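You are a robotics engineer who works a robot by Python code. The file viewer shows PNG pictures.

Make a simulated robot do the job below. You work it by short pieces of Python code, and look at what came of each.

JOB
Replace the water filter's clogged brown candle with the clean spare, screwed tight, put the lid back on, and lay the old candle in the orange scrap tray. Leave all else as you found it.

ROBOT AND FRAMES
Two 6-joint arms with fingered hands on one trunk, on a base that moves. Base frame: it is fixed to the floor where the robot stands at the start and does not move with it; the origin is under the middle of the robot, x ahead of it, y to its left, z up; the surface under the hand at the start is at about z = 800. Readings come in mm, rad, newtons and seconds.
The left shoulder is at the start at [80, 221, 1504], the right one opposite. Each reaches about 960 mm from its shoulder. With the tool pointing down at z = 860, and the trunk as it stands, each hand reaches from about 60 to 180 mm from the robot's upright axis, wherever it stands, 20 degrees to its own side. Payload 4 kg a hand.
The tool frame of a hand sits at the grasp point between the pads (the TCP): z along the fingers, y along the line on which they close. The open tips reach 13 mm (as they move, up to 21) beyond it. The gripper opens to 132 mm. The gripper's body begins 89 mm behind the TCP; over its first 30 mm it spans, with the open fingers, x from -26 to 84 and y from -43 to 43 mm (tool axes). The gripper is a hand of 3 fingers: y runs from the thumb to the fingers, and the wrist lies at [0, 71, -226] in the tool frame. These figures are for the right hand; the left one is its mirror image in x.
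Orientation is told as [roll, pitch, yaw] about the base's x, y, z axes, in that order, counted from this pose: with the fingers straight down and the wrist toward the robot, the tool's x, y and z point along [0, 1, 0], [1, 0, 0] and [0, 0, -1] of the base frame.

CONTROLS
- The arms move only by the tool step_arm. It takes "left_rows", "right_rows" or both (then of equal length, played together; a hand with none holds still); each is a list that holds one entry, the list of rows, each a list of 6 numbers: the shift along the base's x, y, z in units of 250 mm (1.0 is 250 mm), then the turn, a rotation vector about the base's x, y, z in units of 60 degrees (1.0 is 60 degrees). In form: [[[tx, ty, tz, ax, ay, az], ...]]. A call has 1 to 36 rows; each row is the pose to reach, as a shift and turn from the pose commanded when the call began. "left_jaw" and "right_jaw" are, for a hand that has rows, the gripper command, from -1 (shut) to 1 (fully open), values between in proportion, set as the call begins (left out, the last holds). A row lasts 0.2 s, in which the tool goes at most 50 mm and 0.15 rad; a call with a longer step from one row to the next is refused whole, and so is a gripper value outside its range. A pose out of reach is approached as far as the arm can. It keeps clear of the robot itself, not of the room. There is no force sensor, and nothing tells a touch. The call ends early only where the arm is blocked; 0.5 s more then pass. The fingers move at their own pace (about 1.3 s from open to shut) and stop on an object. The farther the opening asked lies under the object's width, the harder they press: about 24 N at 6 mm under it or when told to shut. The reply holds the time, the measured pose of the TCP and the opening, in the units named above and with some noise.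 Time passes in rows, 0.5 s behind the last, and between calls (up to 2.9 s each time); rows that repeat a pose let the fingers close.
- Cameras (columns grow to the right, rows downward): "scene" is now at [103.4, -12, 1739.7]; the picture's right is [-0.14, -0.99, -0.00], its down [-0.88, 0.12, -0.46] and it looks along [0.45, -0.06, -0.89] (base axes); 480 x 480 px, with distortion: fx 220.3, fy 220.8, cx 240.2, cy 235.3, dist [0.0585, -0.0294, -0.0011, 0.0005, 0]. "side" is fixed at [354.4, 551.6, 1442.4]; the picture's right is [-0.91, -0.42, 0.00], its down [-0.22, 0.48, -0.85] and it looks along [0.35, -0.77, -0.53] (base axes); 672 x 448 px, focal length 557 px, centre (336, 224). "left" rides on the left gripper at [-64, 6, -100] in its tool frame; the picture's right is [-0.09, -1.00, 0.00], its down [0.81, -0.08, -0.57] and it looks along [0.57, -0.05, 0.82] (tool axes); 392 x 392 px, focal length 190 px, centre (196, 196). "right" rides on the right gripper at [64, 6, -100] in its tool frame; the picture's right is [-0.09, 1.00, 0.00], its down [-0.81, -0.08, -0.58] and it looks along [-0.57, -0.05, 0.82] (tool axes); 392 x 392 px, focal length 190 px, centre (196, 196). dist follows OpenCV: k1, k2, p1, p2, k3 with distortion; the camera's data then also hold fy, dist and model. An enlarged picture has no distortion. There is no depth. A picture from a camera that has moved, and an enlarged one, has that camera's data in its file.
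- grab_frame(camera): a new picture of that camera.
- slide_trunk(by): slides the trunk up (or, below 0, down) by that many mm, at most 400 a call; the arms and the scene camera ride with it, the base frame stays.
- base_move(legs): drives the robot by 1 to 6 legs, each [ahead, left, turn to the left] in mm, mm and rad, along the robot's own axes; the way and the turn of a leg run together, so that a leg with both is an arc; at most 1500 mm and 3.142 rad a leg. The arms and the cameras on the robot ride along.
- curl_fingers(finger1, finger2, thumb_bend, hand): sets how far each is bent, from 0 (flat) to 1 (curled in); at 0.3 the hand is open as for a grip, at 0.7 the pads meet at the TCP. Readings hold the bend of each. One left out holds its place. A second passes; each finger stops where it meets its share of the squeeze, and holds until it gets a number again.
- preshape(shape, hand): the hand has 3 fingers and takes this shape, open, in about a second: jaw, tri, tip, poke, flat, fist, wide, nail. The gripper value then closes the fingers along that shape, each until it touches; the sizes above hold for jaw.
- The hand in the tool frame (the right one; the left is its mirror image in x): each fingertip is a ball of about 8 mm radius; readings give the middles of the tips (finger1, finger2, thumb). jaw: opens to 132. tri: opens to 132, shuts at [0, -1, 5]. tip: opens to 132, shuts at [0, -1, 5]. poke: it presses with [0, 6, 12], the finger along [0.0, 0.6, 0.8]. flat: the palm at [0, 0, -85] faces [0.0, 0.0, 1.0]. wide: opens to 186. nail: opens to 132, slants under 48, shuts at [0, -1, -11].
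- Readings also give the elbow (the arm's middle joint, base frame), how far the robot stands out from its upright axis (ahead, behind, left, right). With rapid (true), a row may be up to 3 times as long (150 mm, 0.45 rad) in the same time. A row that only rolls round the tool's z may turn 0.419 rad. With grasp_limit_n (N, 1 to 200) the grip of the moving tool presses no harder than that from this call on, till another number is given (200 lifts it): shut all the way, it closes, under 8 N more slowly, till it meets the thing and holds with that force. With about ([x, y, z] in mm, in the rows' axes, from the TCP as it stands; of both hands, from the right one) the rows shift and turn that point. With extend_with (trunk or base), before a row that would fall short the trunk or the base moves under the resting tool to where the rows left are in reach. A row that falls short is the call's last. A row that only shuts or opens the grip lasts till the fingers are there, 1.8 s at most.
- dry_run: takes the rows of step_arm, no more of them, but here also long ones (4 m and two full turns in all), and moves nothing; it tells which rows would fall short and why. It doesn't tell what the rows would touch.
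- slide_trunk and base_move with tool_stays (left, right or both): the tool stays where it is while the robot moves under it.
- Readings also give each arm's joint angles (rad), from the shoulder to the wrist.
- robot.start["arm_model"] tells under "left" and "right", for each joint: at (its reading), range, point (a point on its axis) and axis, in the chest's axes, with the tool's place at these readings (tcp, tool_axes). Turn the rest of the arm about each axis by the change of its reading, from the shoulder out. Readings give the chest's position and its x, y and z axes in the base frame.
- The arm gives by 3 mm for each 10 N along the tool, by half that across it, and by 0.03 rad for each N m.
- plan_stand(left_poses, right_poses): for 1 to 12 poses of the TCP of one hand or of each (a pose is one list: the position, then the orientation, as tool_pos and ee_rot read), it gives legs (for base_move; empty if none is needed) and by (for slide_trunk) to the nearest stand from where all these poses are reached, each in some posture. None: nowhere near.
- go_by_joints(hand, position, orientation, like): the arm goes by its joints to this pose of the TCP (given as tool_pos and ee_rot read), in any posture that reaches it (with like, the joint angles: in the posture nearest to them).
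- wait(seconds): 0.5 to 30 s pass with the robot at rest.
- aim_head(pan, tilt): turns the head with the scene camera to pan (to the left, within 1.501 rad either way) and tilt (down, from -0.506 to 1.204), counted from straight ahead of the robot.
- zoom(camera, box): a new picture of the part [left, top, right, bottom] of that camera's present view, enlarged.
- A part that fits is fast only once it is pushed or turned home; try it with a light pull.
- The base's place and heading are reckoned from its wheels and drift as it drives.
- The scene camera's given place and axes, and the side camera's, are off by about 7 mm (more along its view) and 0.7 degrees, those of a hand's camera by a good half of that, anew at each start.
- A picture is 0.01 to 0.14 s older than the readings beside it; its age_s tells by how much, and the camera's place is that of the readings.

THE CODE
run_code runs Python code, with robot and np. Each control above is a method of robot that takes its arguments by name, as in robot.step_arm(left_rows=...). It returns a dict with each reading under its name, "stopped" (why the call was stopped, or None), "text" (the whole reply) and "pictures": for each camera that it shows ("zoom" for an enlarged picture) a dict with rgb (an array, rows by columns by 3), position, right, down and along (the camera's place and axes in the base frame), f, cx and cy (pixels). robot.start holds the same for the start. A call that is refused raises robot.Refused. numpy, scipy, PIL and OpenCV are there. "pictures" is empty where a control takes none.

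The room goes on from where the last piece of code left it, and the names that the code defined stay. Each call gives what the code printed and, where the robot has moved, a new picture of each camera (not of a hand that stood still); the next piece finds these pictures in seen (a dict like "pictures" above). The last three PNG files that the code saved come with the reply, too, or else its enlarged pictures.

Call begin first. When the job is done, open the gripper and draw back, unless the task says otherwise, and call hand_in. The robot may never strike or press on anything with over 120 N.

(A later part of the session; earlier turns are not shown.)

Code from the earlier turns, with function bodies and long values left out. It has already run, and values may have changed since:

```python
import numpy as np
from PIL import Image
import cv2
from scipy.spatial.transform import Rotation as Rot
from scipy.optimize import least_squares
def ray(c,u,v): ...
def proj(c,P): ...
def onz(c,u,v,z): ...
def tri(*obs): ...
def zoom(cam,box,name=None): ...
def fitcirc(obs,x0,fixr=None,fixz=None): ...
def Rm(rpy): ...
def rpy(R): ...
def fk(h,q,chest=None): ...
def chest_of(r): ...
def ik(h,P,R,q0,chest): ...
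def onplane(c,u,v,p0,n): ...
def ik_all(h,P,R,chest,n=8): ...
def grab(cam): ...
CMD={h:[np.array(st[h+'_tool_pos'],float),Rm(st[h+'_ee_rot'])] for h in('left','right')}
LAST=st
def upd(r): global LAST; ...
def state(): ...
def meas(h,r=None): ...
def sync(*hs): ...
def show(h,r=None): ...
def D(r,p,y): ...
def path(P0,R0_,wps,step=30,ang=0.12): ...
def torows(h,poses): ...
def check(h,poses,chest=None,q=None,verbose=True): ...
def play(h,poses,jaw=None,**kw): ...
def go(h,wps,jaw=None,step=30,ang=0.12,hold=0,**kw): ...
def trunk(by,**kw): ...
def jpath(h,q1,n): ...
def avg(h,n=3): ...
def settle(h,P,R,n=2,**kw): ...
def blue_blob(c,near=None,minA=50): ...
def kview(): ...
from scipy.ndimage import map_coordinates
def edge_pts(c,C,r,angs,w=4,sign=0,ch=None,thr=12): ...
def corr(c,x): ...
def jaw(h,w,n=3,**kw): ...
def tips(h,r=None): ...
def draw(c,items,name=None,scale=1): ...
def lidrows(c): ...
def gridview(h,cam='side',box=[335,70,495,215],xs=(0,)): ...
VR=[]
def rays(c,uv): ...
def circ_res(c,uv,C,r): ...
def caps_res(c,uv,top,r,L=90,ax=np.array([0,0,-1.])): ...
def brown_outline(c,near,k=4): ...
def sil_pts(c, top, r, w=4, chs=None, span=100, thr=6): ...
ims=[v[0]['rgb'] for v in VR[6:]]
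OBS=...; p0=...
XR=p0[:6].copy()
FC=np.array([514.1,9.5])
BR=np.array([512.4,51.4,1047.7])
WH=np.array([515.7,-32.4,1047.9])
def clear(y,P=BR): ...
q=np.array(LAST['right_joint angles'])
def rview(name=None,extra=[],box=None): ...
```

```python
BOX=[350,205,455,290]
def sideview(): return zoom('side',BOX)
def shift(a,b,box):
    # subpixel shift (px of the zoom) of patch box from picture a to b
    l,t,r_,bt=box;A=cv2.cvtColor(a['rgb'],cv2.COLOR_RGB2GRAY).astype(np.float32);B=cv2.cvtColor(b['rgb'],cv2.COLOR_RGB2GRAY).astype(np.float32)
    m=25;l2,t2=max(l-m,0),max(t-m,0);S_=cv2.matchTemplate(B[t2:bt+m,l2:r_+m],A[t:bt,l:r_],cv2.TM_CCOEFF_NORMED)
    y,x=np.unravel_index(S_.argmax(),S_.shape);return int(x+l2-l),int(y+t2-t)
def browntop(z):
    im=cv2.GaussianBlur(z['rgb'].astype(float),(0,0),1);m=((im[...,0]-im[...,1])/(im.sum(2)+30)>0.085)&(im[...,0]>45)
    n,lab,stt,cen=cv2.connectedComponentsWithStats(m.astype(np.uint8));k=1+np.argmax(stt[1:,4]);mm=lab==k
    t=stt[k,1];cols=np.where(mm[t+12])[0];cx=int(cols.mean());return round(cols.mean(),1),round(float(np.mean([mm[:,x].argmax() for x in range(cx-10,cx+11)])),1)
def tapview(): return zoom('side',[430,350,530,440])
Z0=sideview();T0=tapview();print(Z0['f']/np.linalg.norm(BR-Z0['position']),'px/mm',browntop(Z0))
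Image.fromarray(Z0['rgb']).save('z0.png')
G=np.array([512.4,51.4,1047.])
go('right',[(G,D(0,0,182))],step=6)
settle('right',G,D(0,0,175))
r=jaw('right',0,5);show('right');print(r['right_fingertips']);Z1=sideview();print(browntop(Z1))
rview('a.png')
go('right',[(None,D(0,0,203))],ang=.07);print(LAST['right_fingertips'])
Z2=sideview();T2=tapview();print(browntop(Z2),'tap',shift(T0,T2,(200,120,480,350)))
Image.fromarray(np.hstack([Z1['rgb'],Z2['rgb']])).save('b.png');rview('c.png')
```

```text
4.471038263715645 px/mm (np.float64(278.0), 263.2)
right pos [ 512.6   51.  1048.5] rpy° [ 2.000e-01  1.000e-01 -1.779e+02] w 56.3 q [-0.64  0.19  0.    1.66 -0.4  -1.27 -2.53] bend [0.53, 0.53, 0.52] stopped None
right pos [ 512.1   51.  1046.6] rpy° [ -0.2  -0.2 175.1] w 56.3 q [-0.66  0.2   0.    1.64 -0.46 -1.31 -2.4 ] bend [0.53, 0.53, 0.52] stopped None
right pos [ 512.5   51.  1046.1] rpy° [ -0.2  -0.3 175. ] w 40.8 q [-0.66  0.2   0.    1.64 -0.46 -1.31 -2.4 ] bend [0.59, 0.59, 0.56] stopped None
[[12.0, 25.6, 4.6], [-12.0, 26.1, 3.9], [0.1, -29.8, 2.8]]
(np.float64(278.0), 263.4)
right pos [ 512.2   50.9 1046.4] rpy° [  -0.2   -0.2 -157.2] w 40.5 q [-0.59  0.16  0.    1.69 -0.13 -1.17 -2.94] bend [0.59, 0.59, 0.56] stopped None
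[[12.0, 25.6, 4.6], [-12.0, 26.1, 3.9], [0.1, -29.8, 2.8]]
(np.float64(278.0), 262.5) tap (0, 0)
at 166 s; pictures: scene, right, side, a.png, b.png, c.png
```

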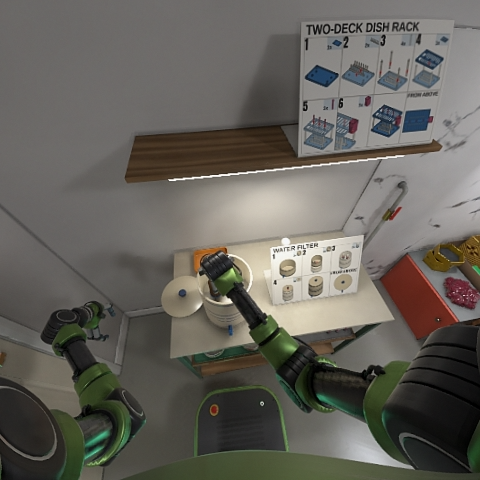

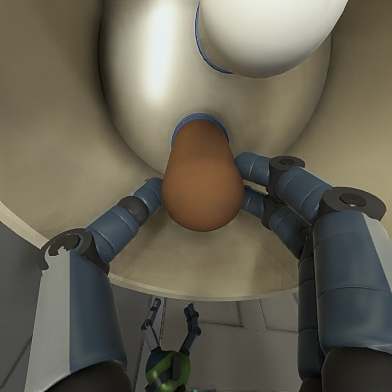

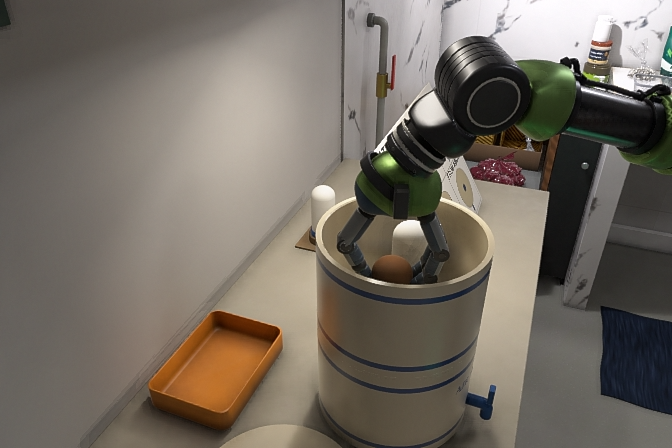

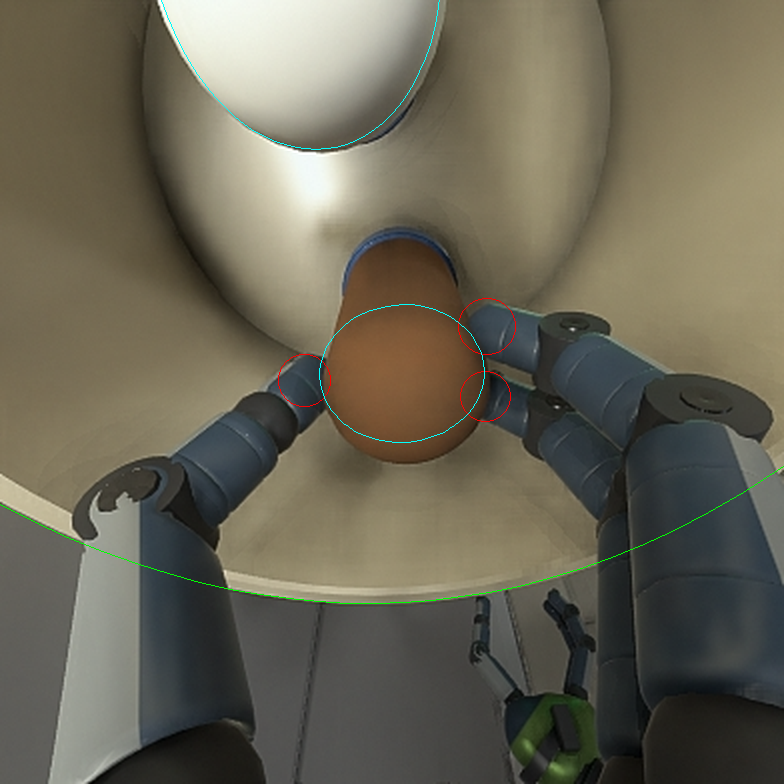

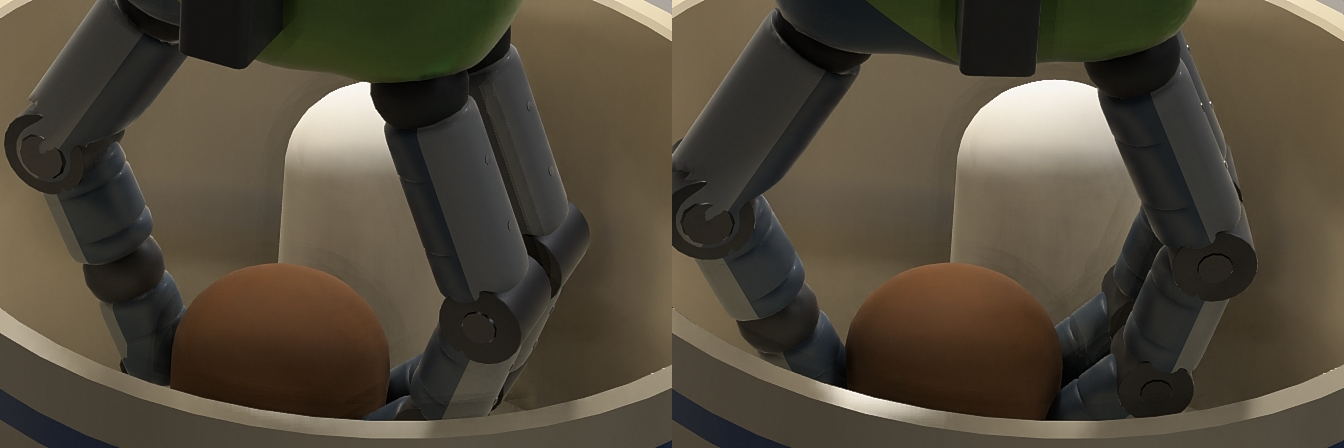

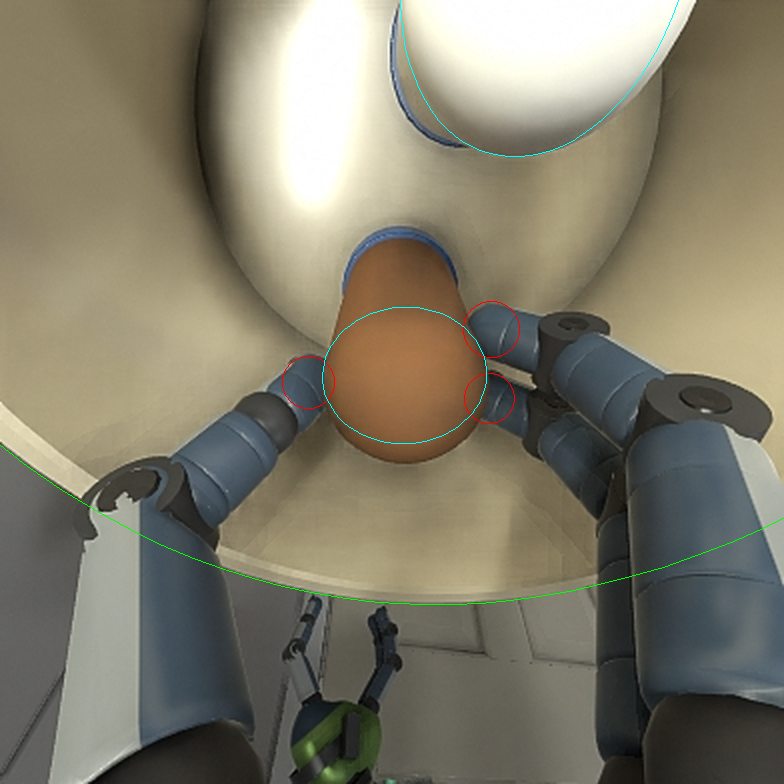

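```python
TOT=28;LOG=[(0,263.3),(28,262.5)]
def stroke(y0,y1,G,wopen=54,ang=.08,**kw):
    jaw('right',wopen,3)
    play('right',path(*CMD['right'],[(G,D(0,0,y0))],10,.12));state()
    p,R=meas('right')
    if np.linalg.norm(p-G)>1.5: CMD['right']=[p,R];play('right',path(p,R,[(G,D(0,0,y0))]));state()
    jaw('right',0,4,**kw);a=np.degrees(LAST['right_ee_rot'][2])%360;w0=LAST['right_width']
    play('right',path(*CMD['right'],[(G,D(0,0,y1))],10,ang));state()
    b=np.degrees(LAST['right_ee_rot'][2])%360
    return b-a,w0
for i in range(6):
    d,w0=stroke(174,203,G);TOT+=d;Z=sideview();bt=browntop(Z);LOG.append((TOT,bt[1]))
    print(round(TOT),bt,LAST['right_tool_pos'],w0,LAST['right_width'],'tap',shift(T0,tapview(),(200,120,480,350)),LAST['stopped'])
    if LAST['stopped'] or abs(bt[0]-278)>6: break
```

```text
57 (np.float64(277.5), 261.7) [510.3, 52.4, 1045.9] 41.3 41.0 tap (0, 0) None
86 (np.float64(278.5), 261.5) [513.1, 49.4, 1046.7] 41.2 40.9 tap (0, 0) None
114 (np.float64(278.0), 260.6) [513.5, 50.5, 1047.8] 41.6 41.6 tap (0, 0) None
143 (np.float64(278.5), 260.0) [513.0, 50.9, 1046.8] 40.1 40.2 tap (0, 0) None
172 (np.float64(278.0), 259.5) [511.6, 50.8, 1044.5] 41.2 41.4 tap (0, 0) None
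201 (np.float64(278.0), 258.6) [514.2, 50.8, 1045.7] 40.8 40.8 tap (0, 0) None
at 216 s; pictures: scene, side, 280_zoom.png, 289_zoom.png, 290_zoom.png
```

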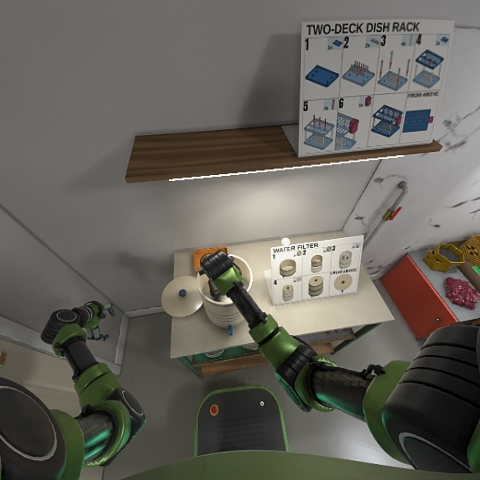

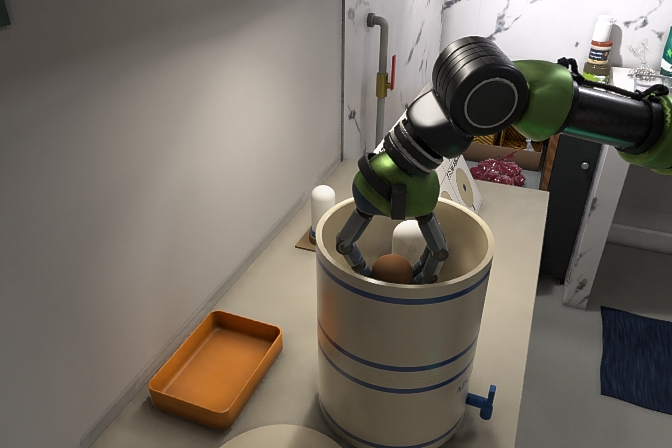

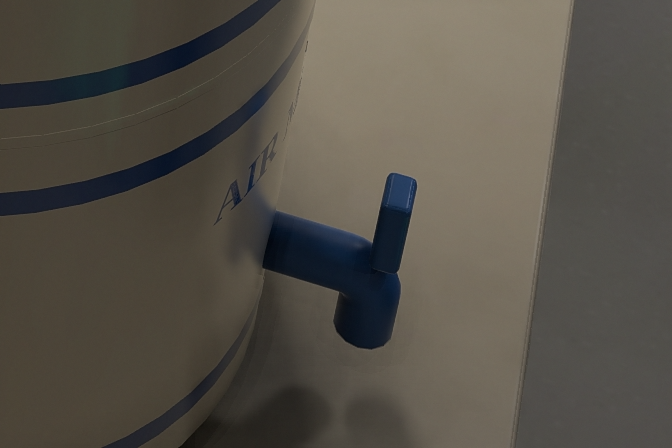

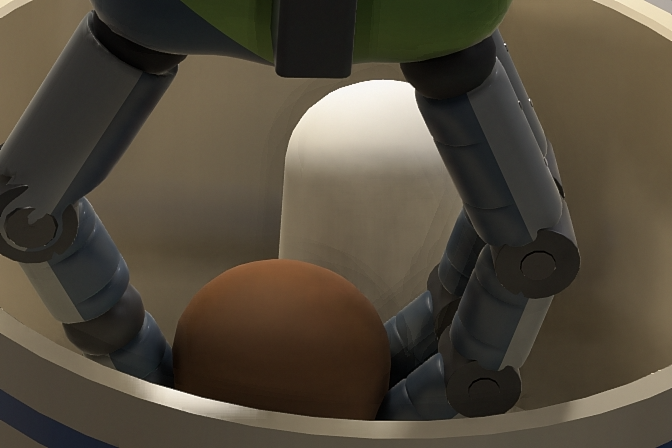

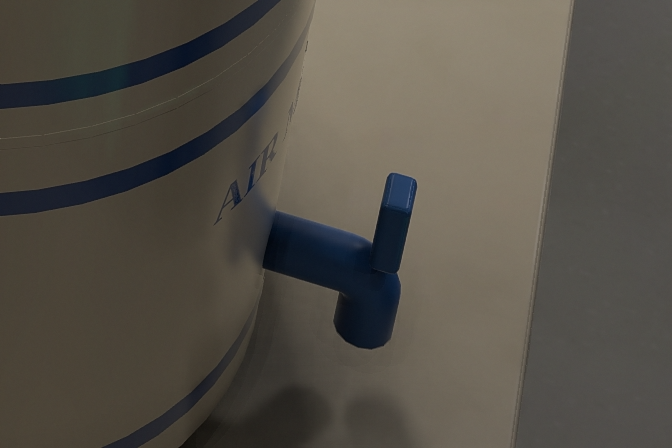

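```python
def pulltest(G,y,dz=3):
    b0=browntop(sideview())
    play('right',path(*CMD['right'],[(G+[0,0,dz],D(0,0,y))],1.5));state();zt=LAST['right_tool_pos'][2]
    b1=browntop(sideview())
    play('right',path(*CMD['right'],[(G,D(0,0,y))],1.5));state()
    return round((b0[1]-b1[1])/3.66,2),zt
G=np.array([512.4,51.4,1048.])
for i in range(8):
    d,w0=stroke(174,203,G);TOT+=d;Z=sideview();bt=browntop(Z);LOG.append((TOT,bt[1]));pos=LAST['right_tool_pos']
    up,zt=pulltest(G,203)
    print(round(TOT),bt,pos,w0,'pull',up,zt,'tap',shift(T0,tapview(),(200,120,480,350)),LAST['stopped'])
    if LAST['stopped'] or abs(bt[0]-278)>6 or up>1: break
Image.fromarray(sideview()['rgb']).save('a.png')
```

```text
230 (np.float64(278.5), 258.3) [512.1, 52.5, 1047.2] 41.3 pull 0.05 1047.4 tap (0, 0) None
259 (np.float64(278.0), 257.6) [513.0, 51.0, 1046.7] 40.5 pull 0.0 1047.0 tap (0, 0) None
287 (np.float64(279.0), 257.5) [513.4, 50.3, 1047.0] 41.0 pull 0.08 1047.3 tap (0, 0) None
316 (np.float64(278.5), 256.6) [512.4, 52.5, 1045.6] 40.5 pull 0.0 1046.0 tap (0, 0) None
344 (np.float64(279.0), 256.1) [511.9, 51.6, 1046.9] 42.0 pull 0.03 1047.4 tap (0, 0) None
372 (np.float64(279.0), 255.6) [511.6, 51.0, 1048.8] 41.0 pull 0.0 1049.1 tap (0, 0) None
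401 (np.float64(280.0), 255.3) [512.9, 50.8, 1047.5] 41.2 pull 0.05 1047.9 tap (1, 0) None
430 (np.float64(280.0), 254.6) [514.7, 50.2, 1048.0] 41.8 pull -0.03 1048.1 tap (1, 0) None
at 298 s; pictures: scene, side, a.png
```

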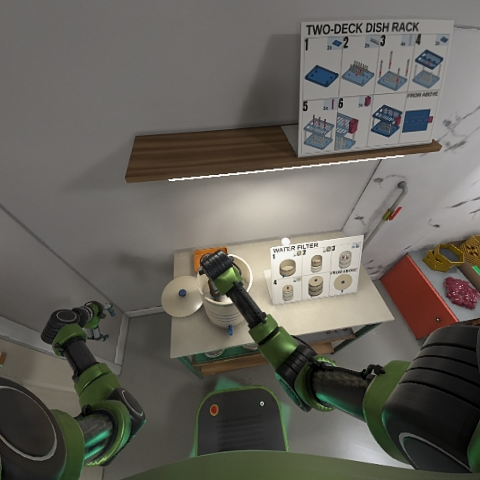

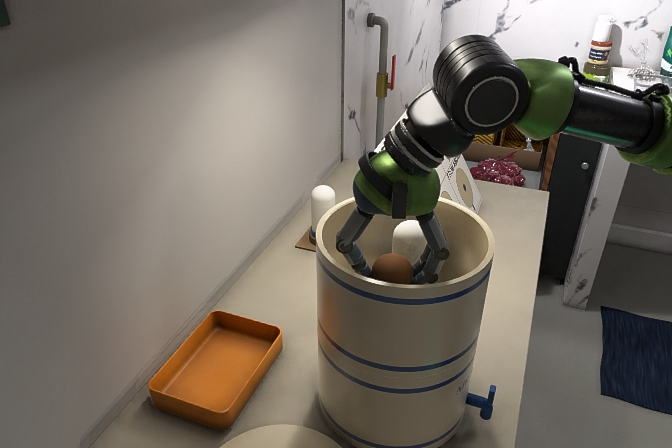

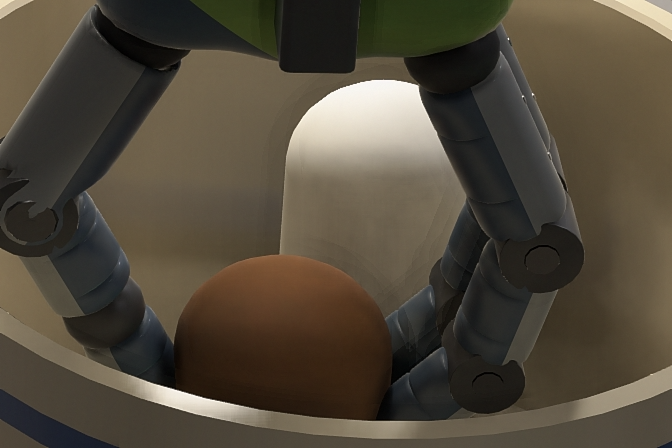

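```python
G=np.array([512.2,51.3,1049.])
for i in range(10):
    d,w0=stroke(174,203,G);TOT+=d;Z=sideview();bt=browntop(Z);LOG.append((TOT,bt[1]));pos=LAST['right_tool_pos']
    up,zt=pulltest(G,203,3.5)
    print(round(TOT),bt,pos,w0,'pull',up,zt,'tap',shift(T0,tapview(),(200,120,480,350)),LAST['stopped'])
    if LAST['stopped'] or abs(bt[0]-279)>6 or up>.7: break
Image.fromarray(sideview()['rgb']).save('a.png')
```

```text
459 (np.float64(280.0), 254.0) [513.4, 49.8, 1050.0] 40.9 pull -0.03 1050.3 tap (1, 0) None
488 (np.float64(280.5), 253.2) [511.7, 50.6, 1049.0] 41.5 pull 0.05 1049.3 tap (1, 0) None
517 (np.float64(280.0), 252.6) [513.5, 51.8, 1050.0] 40.9 pull 0.0 1050.3 tap (1, 0) None
545 (np.float64(279.5), 251.7) [512.3, 52.8, 1048.6] 41.4 pull 0.03 1049.0 tap (1, 0) None
574 (np.float64(280.0), 251.5) [513.3, 50.1, 1048.0] 40.4 pull 0.0 1048.4 tap (1, 0) None
603 (np.float64(280.5), 250.7) [512.7, 52.5, 1049.0] 41.4 pull 0.0 1049.4 tap (1, 0) None
632 (np.float64(280.0), 249.9) [512.3, 52.9, 1050.0] 41.0 pull 0.0 1050.3 tap (1, 0) None
661 (np.float64(280.0), 249.5) [514.1, 51.7, 1048.0] 41.6 pull 0.0 1047.3 tap (1, 0) None
689 (np.float64(280.5), 248.9) [512.6, 52.2, 1050.3] 40.5 pull 0.03 1050.6 tap (1, 0) None
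718 (np.float64(280.5), 248.6) [513.5, 49.1, 1048.8] 40.2 pull 0.0 1049.2 tap (1, 0) None
at 406 s; pictures: scene, side, a.png
```

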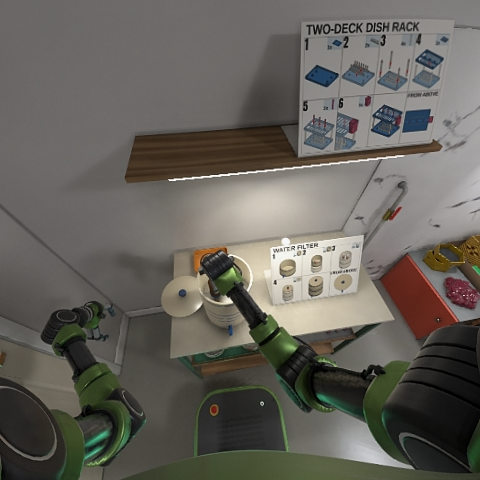

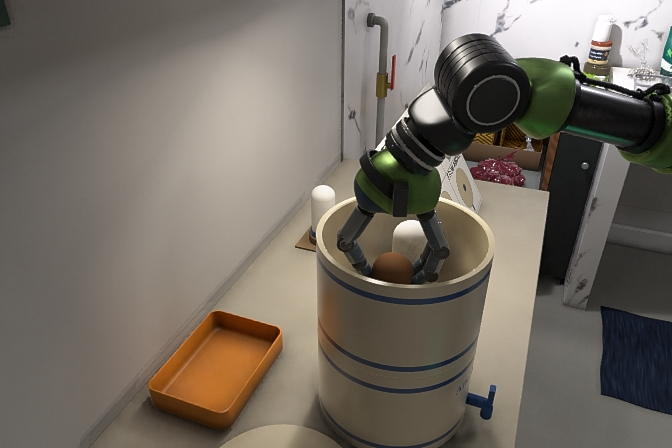

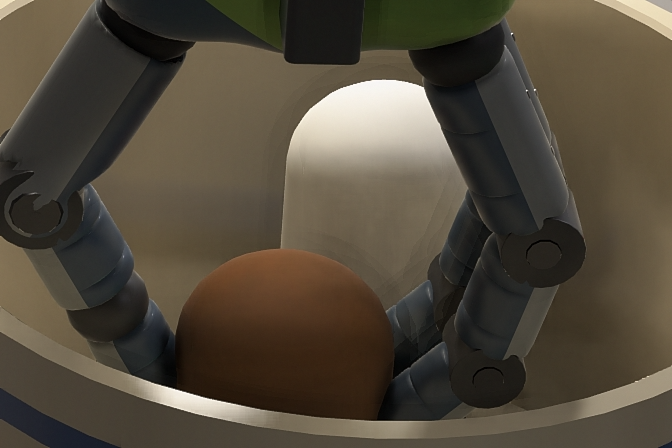

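```python
G=np.array([512.2,51.3,1050.5])
for i in range(12):
    d,w0=stroke(174,203,G);TOT+=d;Z=sideview();bt=browntop(Z);LOG.append((TOT,bt[1]));pos=LAST['right_tool_pos']
    up,zt=pulltest(G,203,3.5)
    print(round(TOT),bt,pos,w0,'pull',up,zt,'tap',shift(T0,tapview(),(200,120,480,350)),LAST['stopped'])
    if LAST['stopped'] or abs(bt[0]-280)>6 or up>.7: break
Image.fromarray(sideview()['rgb']).save('a.png')
```

```text
747 (np.float64(281.0), 247.8) [510.8, 52.0, 1048.7] 41.3 pull 0.0 1049.1 tap (1, 0) None
776 (np.float64(281.5), 247.2) [512.2, 52.6, 1049.3] 40.6 pull 0.03 1049.8 tap (1, 0) None
804 (np.float64(281.0), 246.7) [512.4, 52.0, 1050.8] 40.7 pull 0.03 1051.4 tap (1, -1) None
833 (np.float64(281.5), 245.8) [512.5, 51.7, 1049.6] 41.0 pull 0.03 1049.5 tap (1, -1) None
863 (np.float64(281.0), 245.1) [510.4, 52.3, 1048.9] 42.2 pull 0.03 1049.3 tap (1, -1) None
891 (np.float64(281.5), 244.6) [510.7, 51.7, 1050.0] 41.0 pull 0.0 1051.4 tap (2, -1) None
920 (np.float64(283.0), 243.9) [510.9, 52.2, 1048.5] 40.9 pull 0.03 1048.9 tap (1, -1) None
949 (np.float64(283.0), 243.4) [511.3, 54.4, 1048.9] 40.7 pull 0.08 1049.3 tap (1, -1) None
978 (np.float64(283.0), 242.6) [511.8, 52.8, 1048.8] 41.8 pull 0.0 1049.2 tap (1, -1) None
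1007 (np.float64(283.0), 241.9) [511.4, 52.2, 1050.1] 41.4 pull 0.03 1050.4 tap (1, -1) None
1035 (np.float64(283.0), 241.6) [512.3, 52.2, 1049.6] 40.9 pull 0.03 1050.0 tap (1, -1) None
1064 (np.float64(283.0), 240.8) [510.9, 51.3, 1048.9] 41.2 pull 0.05 1049.2 tap (1, -1) None
at 531 s; pictures: scene, side, a.png
```

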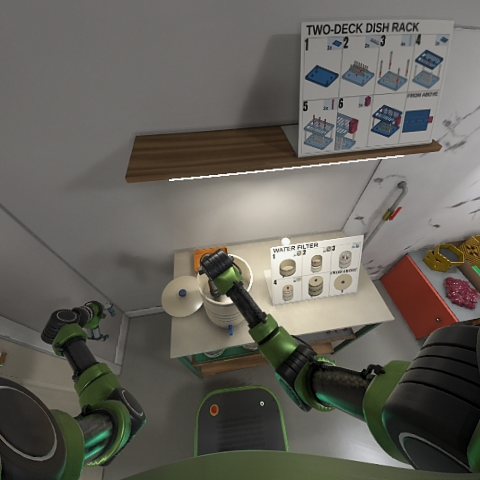

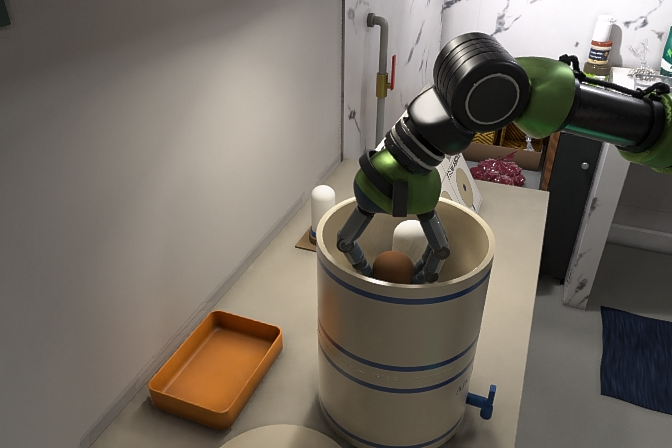

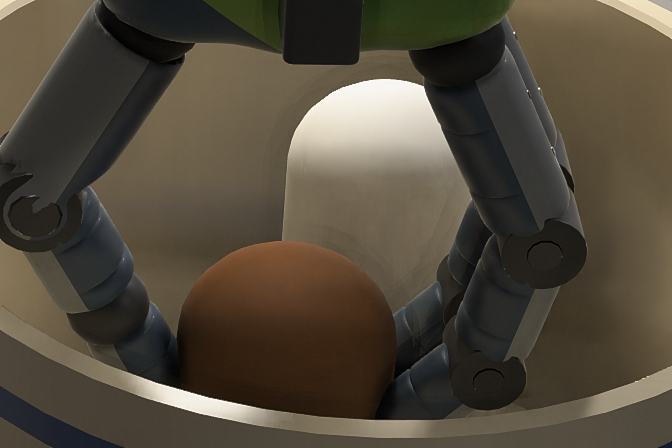

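```python
G=np.array([511.5,51.6,1053.])
for i in range(12):
    d,w0=stroke(174,203,G);TOT+=d;Z=sideview();bt=browntop(Z);LOG.append((TOT,bt[1]));pos=LAST['right_tool_pos']
    up,zt=pulltest(G,203,3.5)
    print(round(TOT),bt,pos,w0,'pull',up,zt,'tap',shift(T0,tapview(),(200,120,480,350)),LAST['stopped'])
    if LAST['stopped'] or abs(bt[0]-283)>6 or up>.7: break
Image.fromarray(sideview()['rgb']).save('a.png')
```

```text
1093 (np.float64(283.5), 239.7) [511.4, 51.0, 1052.8] 40.3 pull 4.02 1057.4 tap (1, -1) None
at 543 s; pictures: scene, right, side, a.png
```

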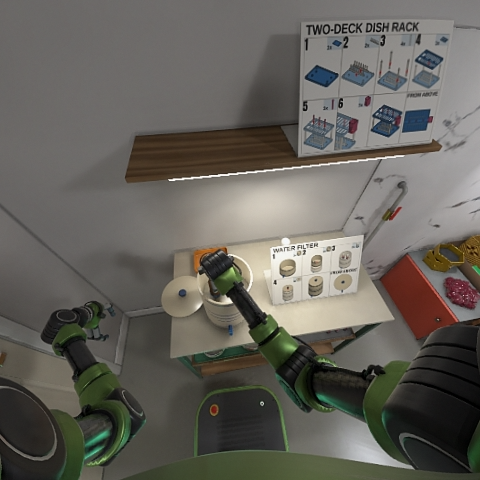

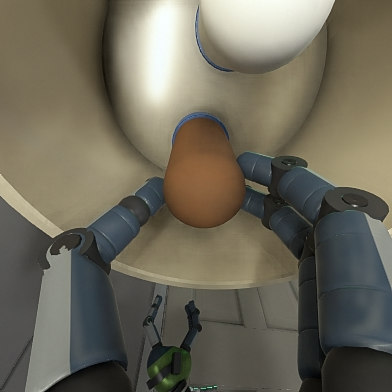

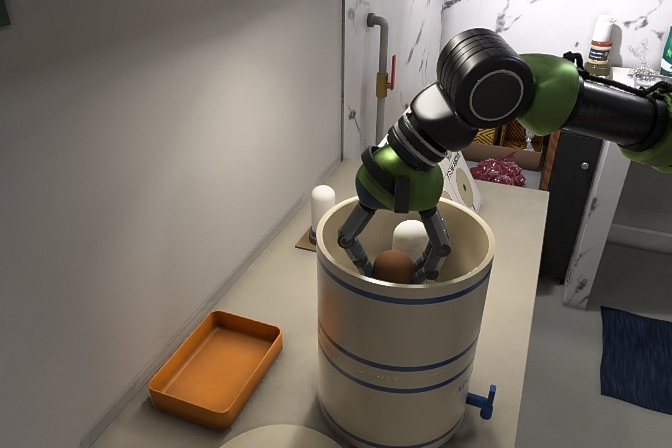

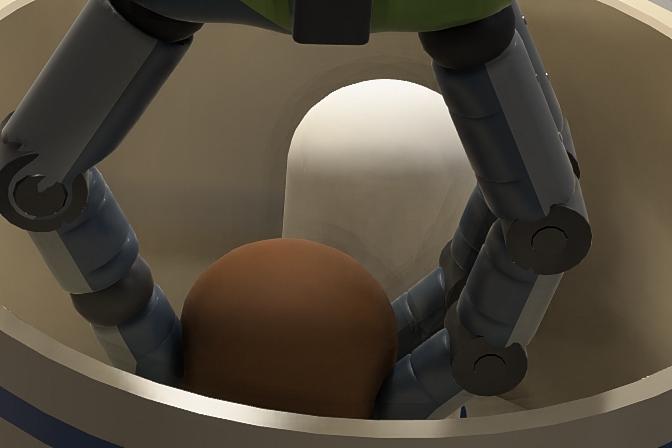

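```python
FREE=avg('right',2)[:2];FREEIMG=grab('right');FREESIDE=sideview();print(FREE[0],browntop(FREESIDE))
go('right',[(G+[0,0,25],D(0,0,203))],step=3)
print(browntop(sideview()),'tap',shift(T0,tapview(),(200,120,480,350)))
go('right',[(G+[0,0,70],D(0,0,192)),([511.5,45,1225],D(0,0,185))],step=12)
state()
zoom('side',[320,40,500,300],'a.png')
Image.fromarray(grab('right')['rgb']).resize((784,784),Image.LANCZOS).save('b.png')
```

```text
[ 510.9    52.25 1053.2 ] (np.float64(284.0), 238.0)
right pos [ 510.8   52.7 1078.1] rpy° [  -0.2    0.2 -157.5] w 40.6 q [-0.59  0.18  0.    1.76 -0.13 -1.25 -2.95] bend [0.58, 0.59, 0.57] stopped None
(np.float64(287.0), 144.6) tap (1, -1)
right pos [ 511.9   47.3 1224.9] rpy° [ 2.000e-01  1.000e-01 -1.751e+02] w 40.6 q [-0.63  0.37  0.    1.97 -0.34 -1.71 -2.76] bend [0.59, 0.6, 0.57] stopped None
at 550 s; pictures: scene, right, side, a.png, b.png
```

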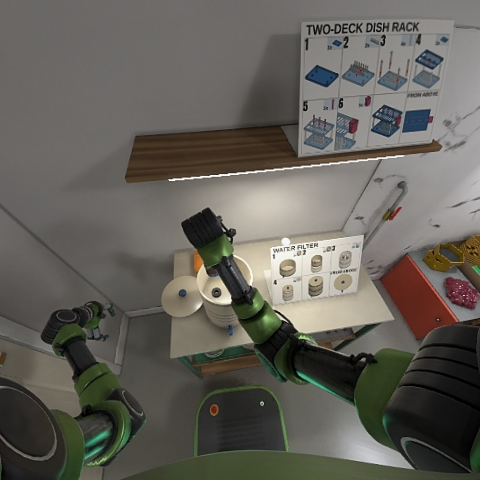

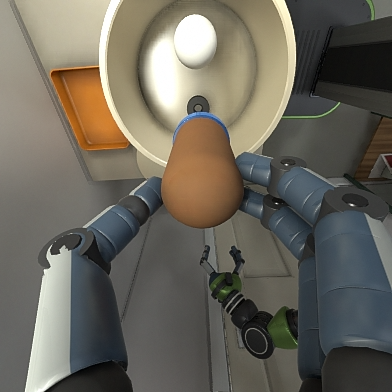

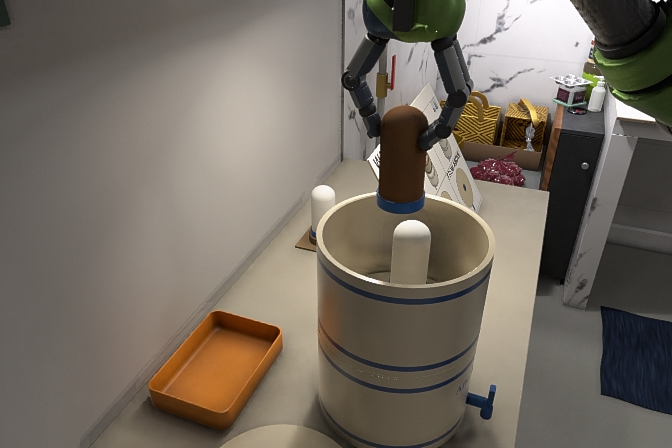

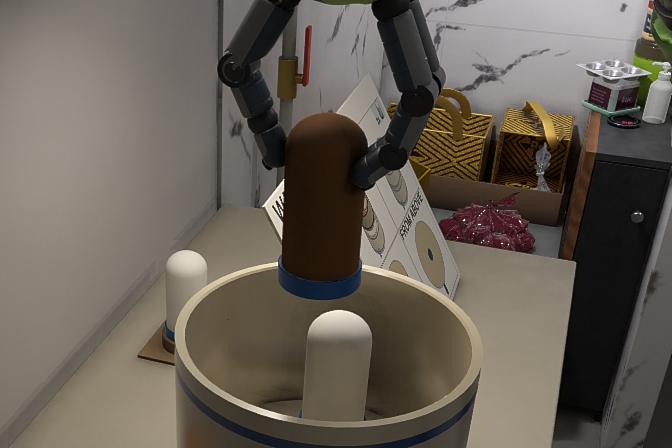

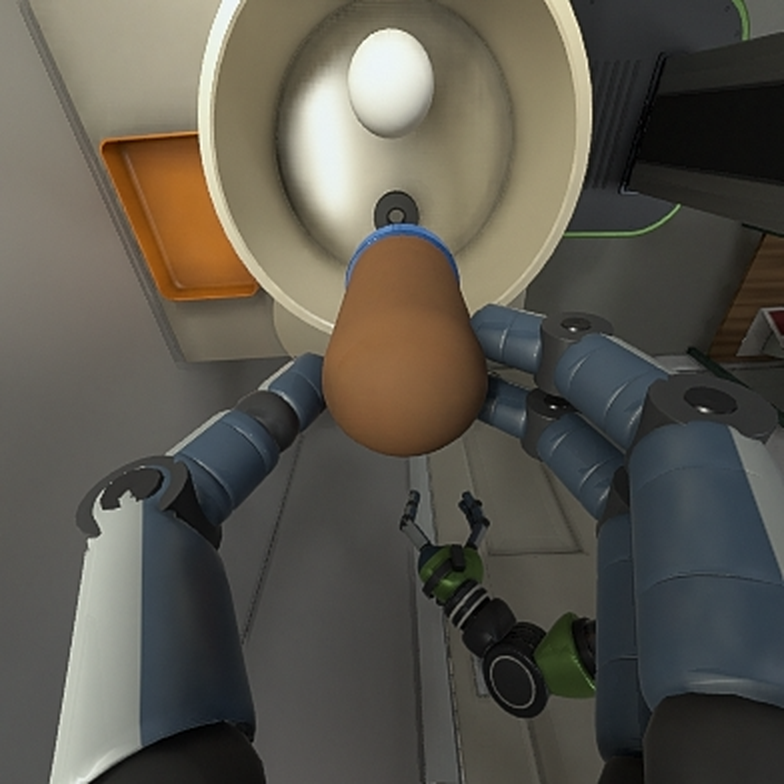

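```python
SOCK=[]
z=zoom('right',[168,78,228,138],'a.png');SOCK.append(z)
zs=zoom('side',[365,95,440,225],'c.png');OLDSIDE=zs;OLDPOSE=avg('right',2)[:2];OLDIMG=zoom('right',[140,100,270,240])
z=zoom('scene',[198,272,238,312],'b.png')
p,R=OLDPOSE
draw(zs,[('circ',p,24,'cyan'),('circ',p-[0,0,90],26,'lime'),('circ',p-[0,0,100],26,'red')],'c.png',scale=2);print(p)
```

```text
[ 511.7    47.15 1225.  ]
at 551 s; pictures: scene, side, a.png, b.png, c.png
```

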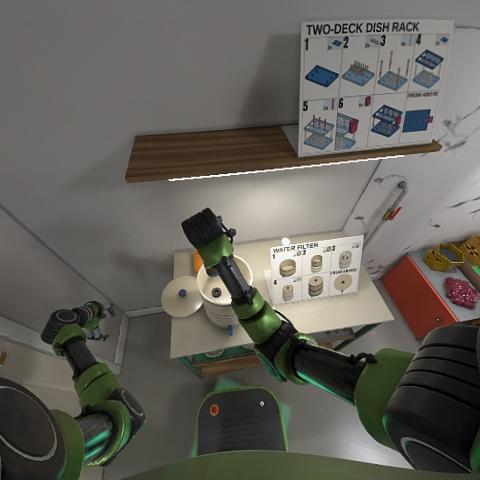

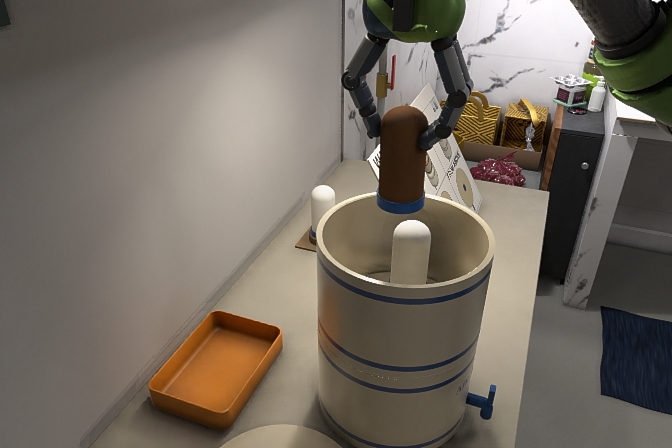

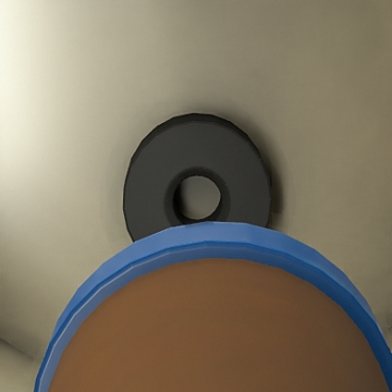

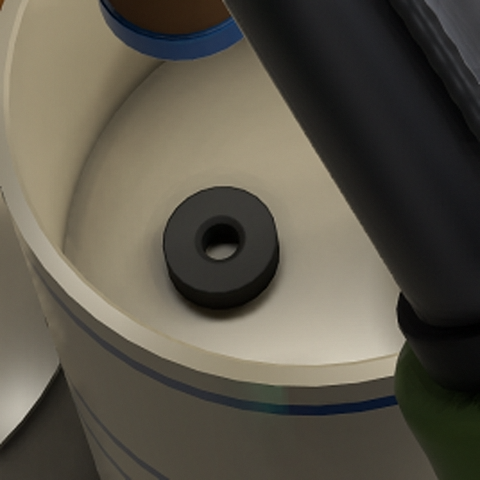

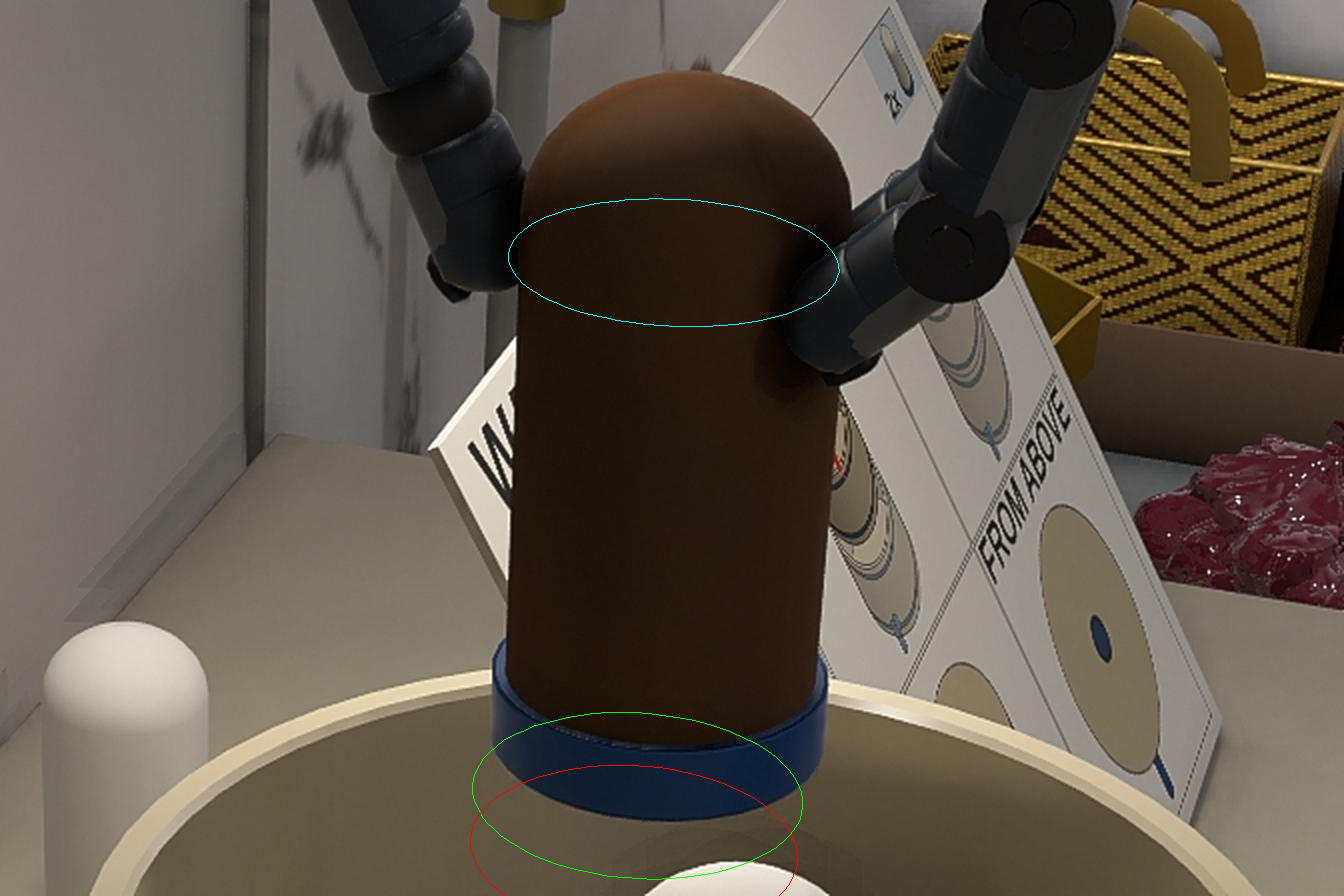

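```python
Rx=lambda a:Rot.from_euler('x',a,degrees=True).as_matrix()
Ry=lambda a:Rot.from_euler('y',a,degrees=True).as_matrix()
Rz=lambda a:Rot.from_euler('z',a,degrees=True).as_matrix()
RD=D(0,0,180);ch=chest_of(LAST)
HP=np.array([490,150,1200.])
for a in (45,60):
    RR=Rx(a)@RD;RL=Rx(a-115)@RD;PL=HP+RR[:,2]*48
    print(a,'R',[q.round(2).tolist() for q in ik_all('right',HP,RR,ch)],'L',[q.round(2).tolist() for q in ik_all('left',PL,RL,ch)])
RT=Rz(4.7)@Rx(-25)@RD
for dz in (-150,-200,-240):
    ch2=(ch[0]+[0,0,dz],ch[1])
    for z in (830,950):
        sol=ik_all('left',np.array([755,90,z]),RT,ch2)
        print(dz,z,[q.round(2).tolist() for q in sol],[fk('left',q,ch2)[2][[3,5]].round().tolist() for q in sol[:1]])
print(LAST['left_joint angles'],LAST['right_joint angles'])
# tray corners from the right camera
c=corr(grab('right'),XR)
for u,v in [(52,70),(83,151)]: print(onz(c,u,v,826).round())
```

```text
45 R [[-0.55, 0.14, 0.0, 1.98, 0.14, -1.13, -2.28]] L [[0.47, 0.01, 0.0, 1.79, -1.9, 1.39, 0.06]]
60 R [[-0.47, 0.05, 0.0, 1.95, 0.4, -0.88, -2.32], [-0.47, 0.05, 0.0, 1.95, -2.74, 0.88, 0.82]] L [[0.42, 0.02, 0.0, 1.96, -2.14, 1.45, 0.11]]
-150 830 [[-0.07, 0.97, 0.0, 0.03, 0.77, -0.32, 2.8], [-0.07, 0.81, 0.0, 0.39, -2.64, 0.47, -0.05]] [[[408.0, 199.0, 1248.0], [677.0, 179.0, 1034.0]]]
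-150 950 [[-0.07, 0.65, 0.0, 1.04, 0.28, -0.93, -2.9], [-0.07, 0.65, 0.0, 1.04, -2.86, 0.93, 0.24]] [[[333.0, 204.0, 1151.0], [677.0, 179.0, 1154.0]]]
-200 830 [[-0.07, 0.68, 0.0, 0.78, 0.34, -0.71, -3.0], [-0.07, 0.68, 0.0, 0.78, -2.8, 0.71, 0.14]] [[[342.0, 204.0, 1109.0], [677.0, 179.0, 1034.0]]]
-200 950 [[-0.07, 0.66, 0.0, 1.16, 0.25, -1.06, -2.86]] [[[337.0, 204.0, 1105.0], [677.0, 179.0, 1154.0]]]
-240 830 [[-0.07, 0.65, 0.0, 0.94, 0.3, -0.84, -2.94], [-0.07, 0.65, 0.0, 0.94, -2.84, 0.84, 0.2]] [[[335.0, 204.0, 1063.0], [677.0, 179.0, 1034.0]]]
-240 950 [[-0.07, 0.69, 0.0, 1.24, 0.24, -1.16, -2.83]] [[[344.0, 204.0, 1071.0], [677.0, 179.0, 1154.0]]]
[0.763, 0.054, 0.0, 1.456, 0.621, -1.127, 2.042] [-0.628, 0.368, 0.0, 1.974, -0.342, -1.709, -2.759]
[825.  -7. 826.]
[823. 177. 826.]
at 551 s; pictures: none, as the robot has not moved
```

```python
LEAN=28
RR=Rx(55)@RD;RL=Rx(55-90-LEAN)@RD;HP=np.array([490,150,1200.]);PL=HP+RR[:,2]*48
RT=Rz(2)@Rx(-LEAN)@RD
PRE=PL-RL[:,2]*200+[0,30,-90]
print(PL,PRE,[q.round(2).tolist() for q in ik_all('left',PRE,RL,ch)])
qf=[q for q in ik_all('left',PRE,RL,ch) if q[5]>0][0]
w,q=check('left',path(PRE,RL,[(PL-RL[:,2]*80,RL),(PL,RL)]),q=qf);print(w)
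w,q=check('left',path(PL,RL,[([560,290,1150],RT)]),q=q);print(w)
ch2=(ch[0]+[0,0,-190],ch[1])
w,q=check('left',path(np.array([560,290,960.]),RT,[([750,200,950],RT),([758,88,900],RT),([758,88,828],RT)]),q=q,chest=ch2);print(w)
print(fk('left',q,ch2)[2].round())
w,_=check('right',path(*CMD['right'],[([500,60,1235],RD),(HP,RR)]));print(w)
q0=np.array(LAST['left_joint angles'])
for t in np.linspace(0,1,9): print(fk('left',q0+(qf-q0)*t,ch)[0].round())
```

```text
[ 490.          189.31929813 1172.46833106] [ 490.          397.52060296 1173.266431  ] [[0.83, 0.35, 0.0, 1.44, 1.24, -1.72, 3.0], [0.83, 0.35, 0.0, 1.44, -1.91, 1.72, -0.14]]
  ik 7 [ 490.  189. 1172.] [ 63.   0. 180.] [ 0.45  0.02  0.    1.88 -2.01  1.42  0.09] 0.0
9.913623513599518e-07
  ik 5 [ 560.  290. 1150.] [  28.    0. -178.] [ 0.39  0.23  0.    1.83 -2.54  1.47 -0.05] 0.0
7.906159091995675e-07
  ik 15 [758.  88. 828.] [  28.    0. -178.] [-0.05  0.74  0.    0.62 -2.62  0.65 -0.04] 0.0
2.8803898409110203e-06
[[  77.  224. 1490.]
 [  77.  224. 1387.]
 [ 153.  220. 1304.]
 [ 358.  209. 1136.]
 [ 457.  203. 1076.]
 [ 684.  191. 1027.]
 [ 729.  168.  980.]]
  ik 8 [ 490.  150. 1200.] [-55.   0. 180.] [-0.49  0.08  0.    1.97  0.31 -0.97 -2.3 ] 0.0
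2.2858990527798505e-06
[437. 484. 921.]
[449. 633. 972.]
[ 462.  732. 1095.]
[ 489.  745. 1244.]
[ 530.  675. 1357.]
[ 568.  560. 1392.]
[ 582.  454. 1348.]
[ 555.  397. 1258.]
[ 490.  398. 1173.]
at 551 s; pictures: none, as the robot has not moved
```

```python
qa=np.array([0.65,-0.05,0,1.55,0.3,-0.45,1.6]);qb=np.array([0.65,-0.05,0,1.55,-1.9,-0.35,-0.1]);qc=qb.copy();qc[5]=0.35
for A,B in((q0,qa),(qa,qb),(qb,qc),(qc,qf)):
    print([fk('left',A+(B-A)*t,ch)[0].round().tolist() for t in np.linspace(0,1,5)])
```

```text
[[437.0, 484.0, 921.0], [448.0, 518.0, 925.0], [458.0, 551.0, 941.0], [467.0, 578.0, 968.0], [476.0, 598.0, 1005.0]]
[[476.0, 598.0, 1005.0], [472.0, 643.0, 1087.0], [508.0, 625.0, 1150.0], [546.0, 587.0, 1150.0], [553.0, 576.0, 1110.0]]
[[553.0, 576.0, 1110.0], [572.0, 541.0, 1097.0], [584.0, 504.0, 1085.0], [589.0, 464.0, 1075.0], [587.0, 424.0, 1066.0]]
[[587.0, 424.0, 1066.0], [594.0, 400.0, 1091.0], [578.0, 386.0, 1116.0], [542.0, 384.0, 1144.0], [490.0, 398.0, 1173.0]]
at 551 s; pictures: none, as the robot has not moved
```

```python
state();sync('left')
def jgo(h,q,n):
    state();sync(h);ps=jpath(h,q,n);play(h,ps);state();sync(h);show(h)
jgo('left',qa,12)
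jgo('left',qb,18)
if np.abs(np.array(LAST['left_joint angles'])-qb).max()<.2:
    qc2=qb+(qf-qb)*0;qc2[5]=0.6
    p,R,_=fk('left',qc2,chest_of(LAST))
    r=upd(robot.go_by_joints(hand='left',position=p.tolist(),orientation=rpy(R).tolist(),like=qc2.tolist()));state();sync('left');show('left')
```

```text
left pos [ 480.   597.4 1002.5] rpy° [-55.3  -3.5 162.9] w 66.7 q [ 0.65 -0.05  0.    1.55  0.32 -0.44  1.58] bend [0.5, 0.5, 0.5] stopped None
Traceback (most recent call last):
  File "code44", line 6, in <module>
    jgo('left',qb,18)
    ~~~^^^^^^^^^^^^^^
  File "code44", line 4, in jgo
    state();sync(h);ps=jpath(h,q,n);play(h,ps);state();sync(h);show(h)
                                    ~~~~^^^^^^
  File "code9", line 42, in play
    r=upd(robot.step_arm(**a,**kw))
          ~~~~~~~~~~~~~~^^^^^^^^^^
Refused: row 1 steps farther than a row can; nothing moved
at 557 s; pictures: scene, left, side
```

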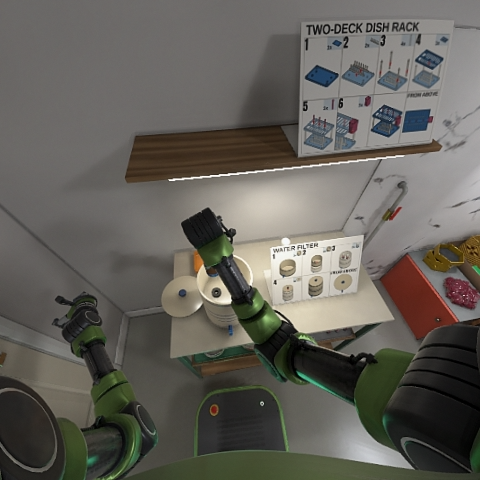

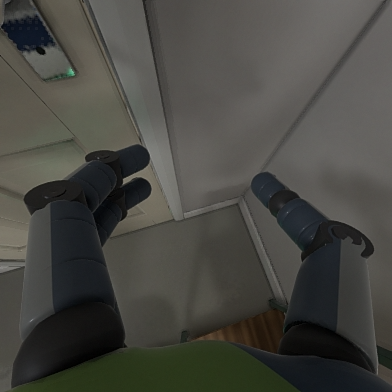

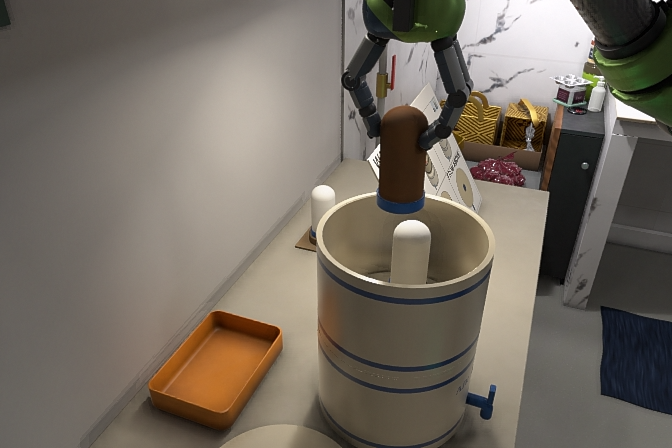

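```python
jgo('left',qb,32)
if np.abs(np.array(LAST['left_joint angles'])-qb).max()<.2:
    qc2=qb.copy();qc2[5]=0.6
    p,R,_=fk('left',qc2,chest_of(LAST))
    r=upd(robot.go_by_joints(hand='left',position=p.tolist(),orientation=rpy(R).tolist(),like=qc2.tolist()));state();sync('left');show('left')
```

```text
left pos [ 558.5  575.3 1110. ] rpy° [ 75.3  20.5 -76.3] w 66.7 q [ 0.65 -0.05  0.    1.55 -1.92 -0.34 -0.08] bend [0.5, 0.5, 0.5] stopped None
left pos [ 572.1  368.4 1056.2] rpy° [  67.1    5.2 -129.4] w 66.7 q [ 0.66 -0.06  0.    1.56 -1.89  0.61 -0.11] bend [0.5, 0.5, 0.5] stopped None
at 567 s; pictures: scene, left, side
```

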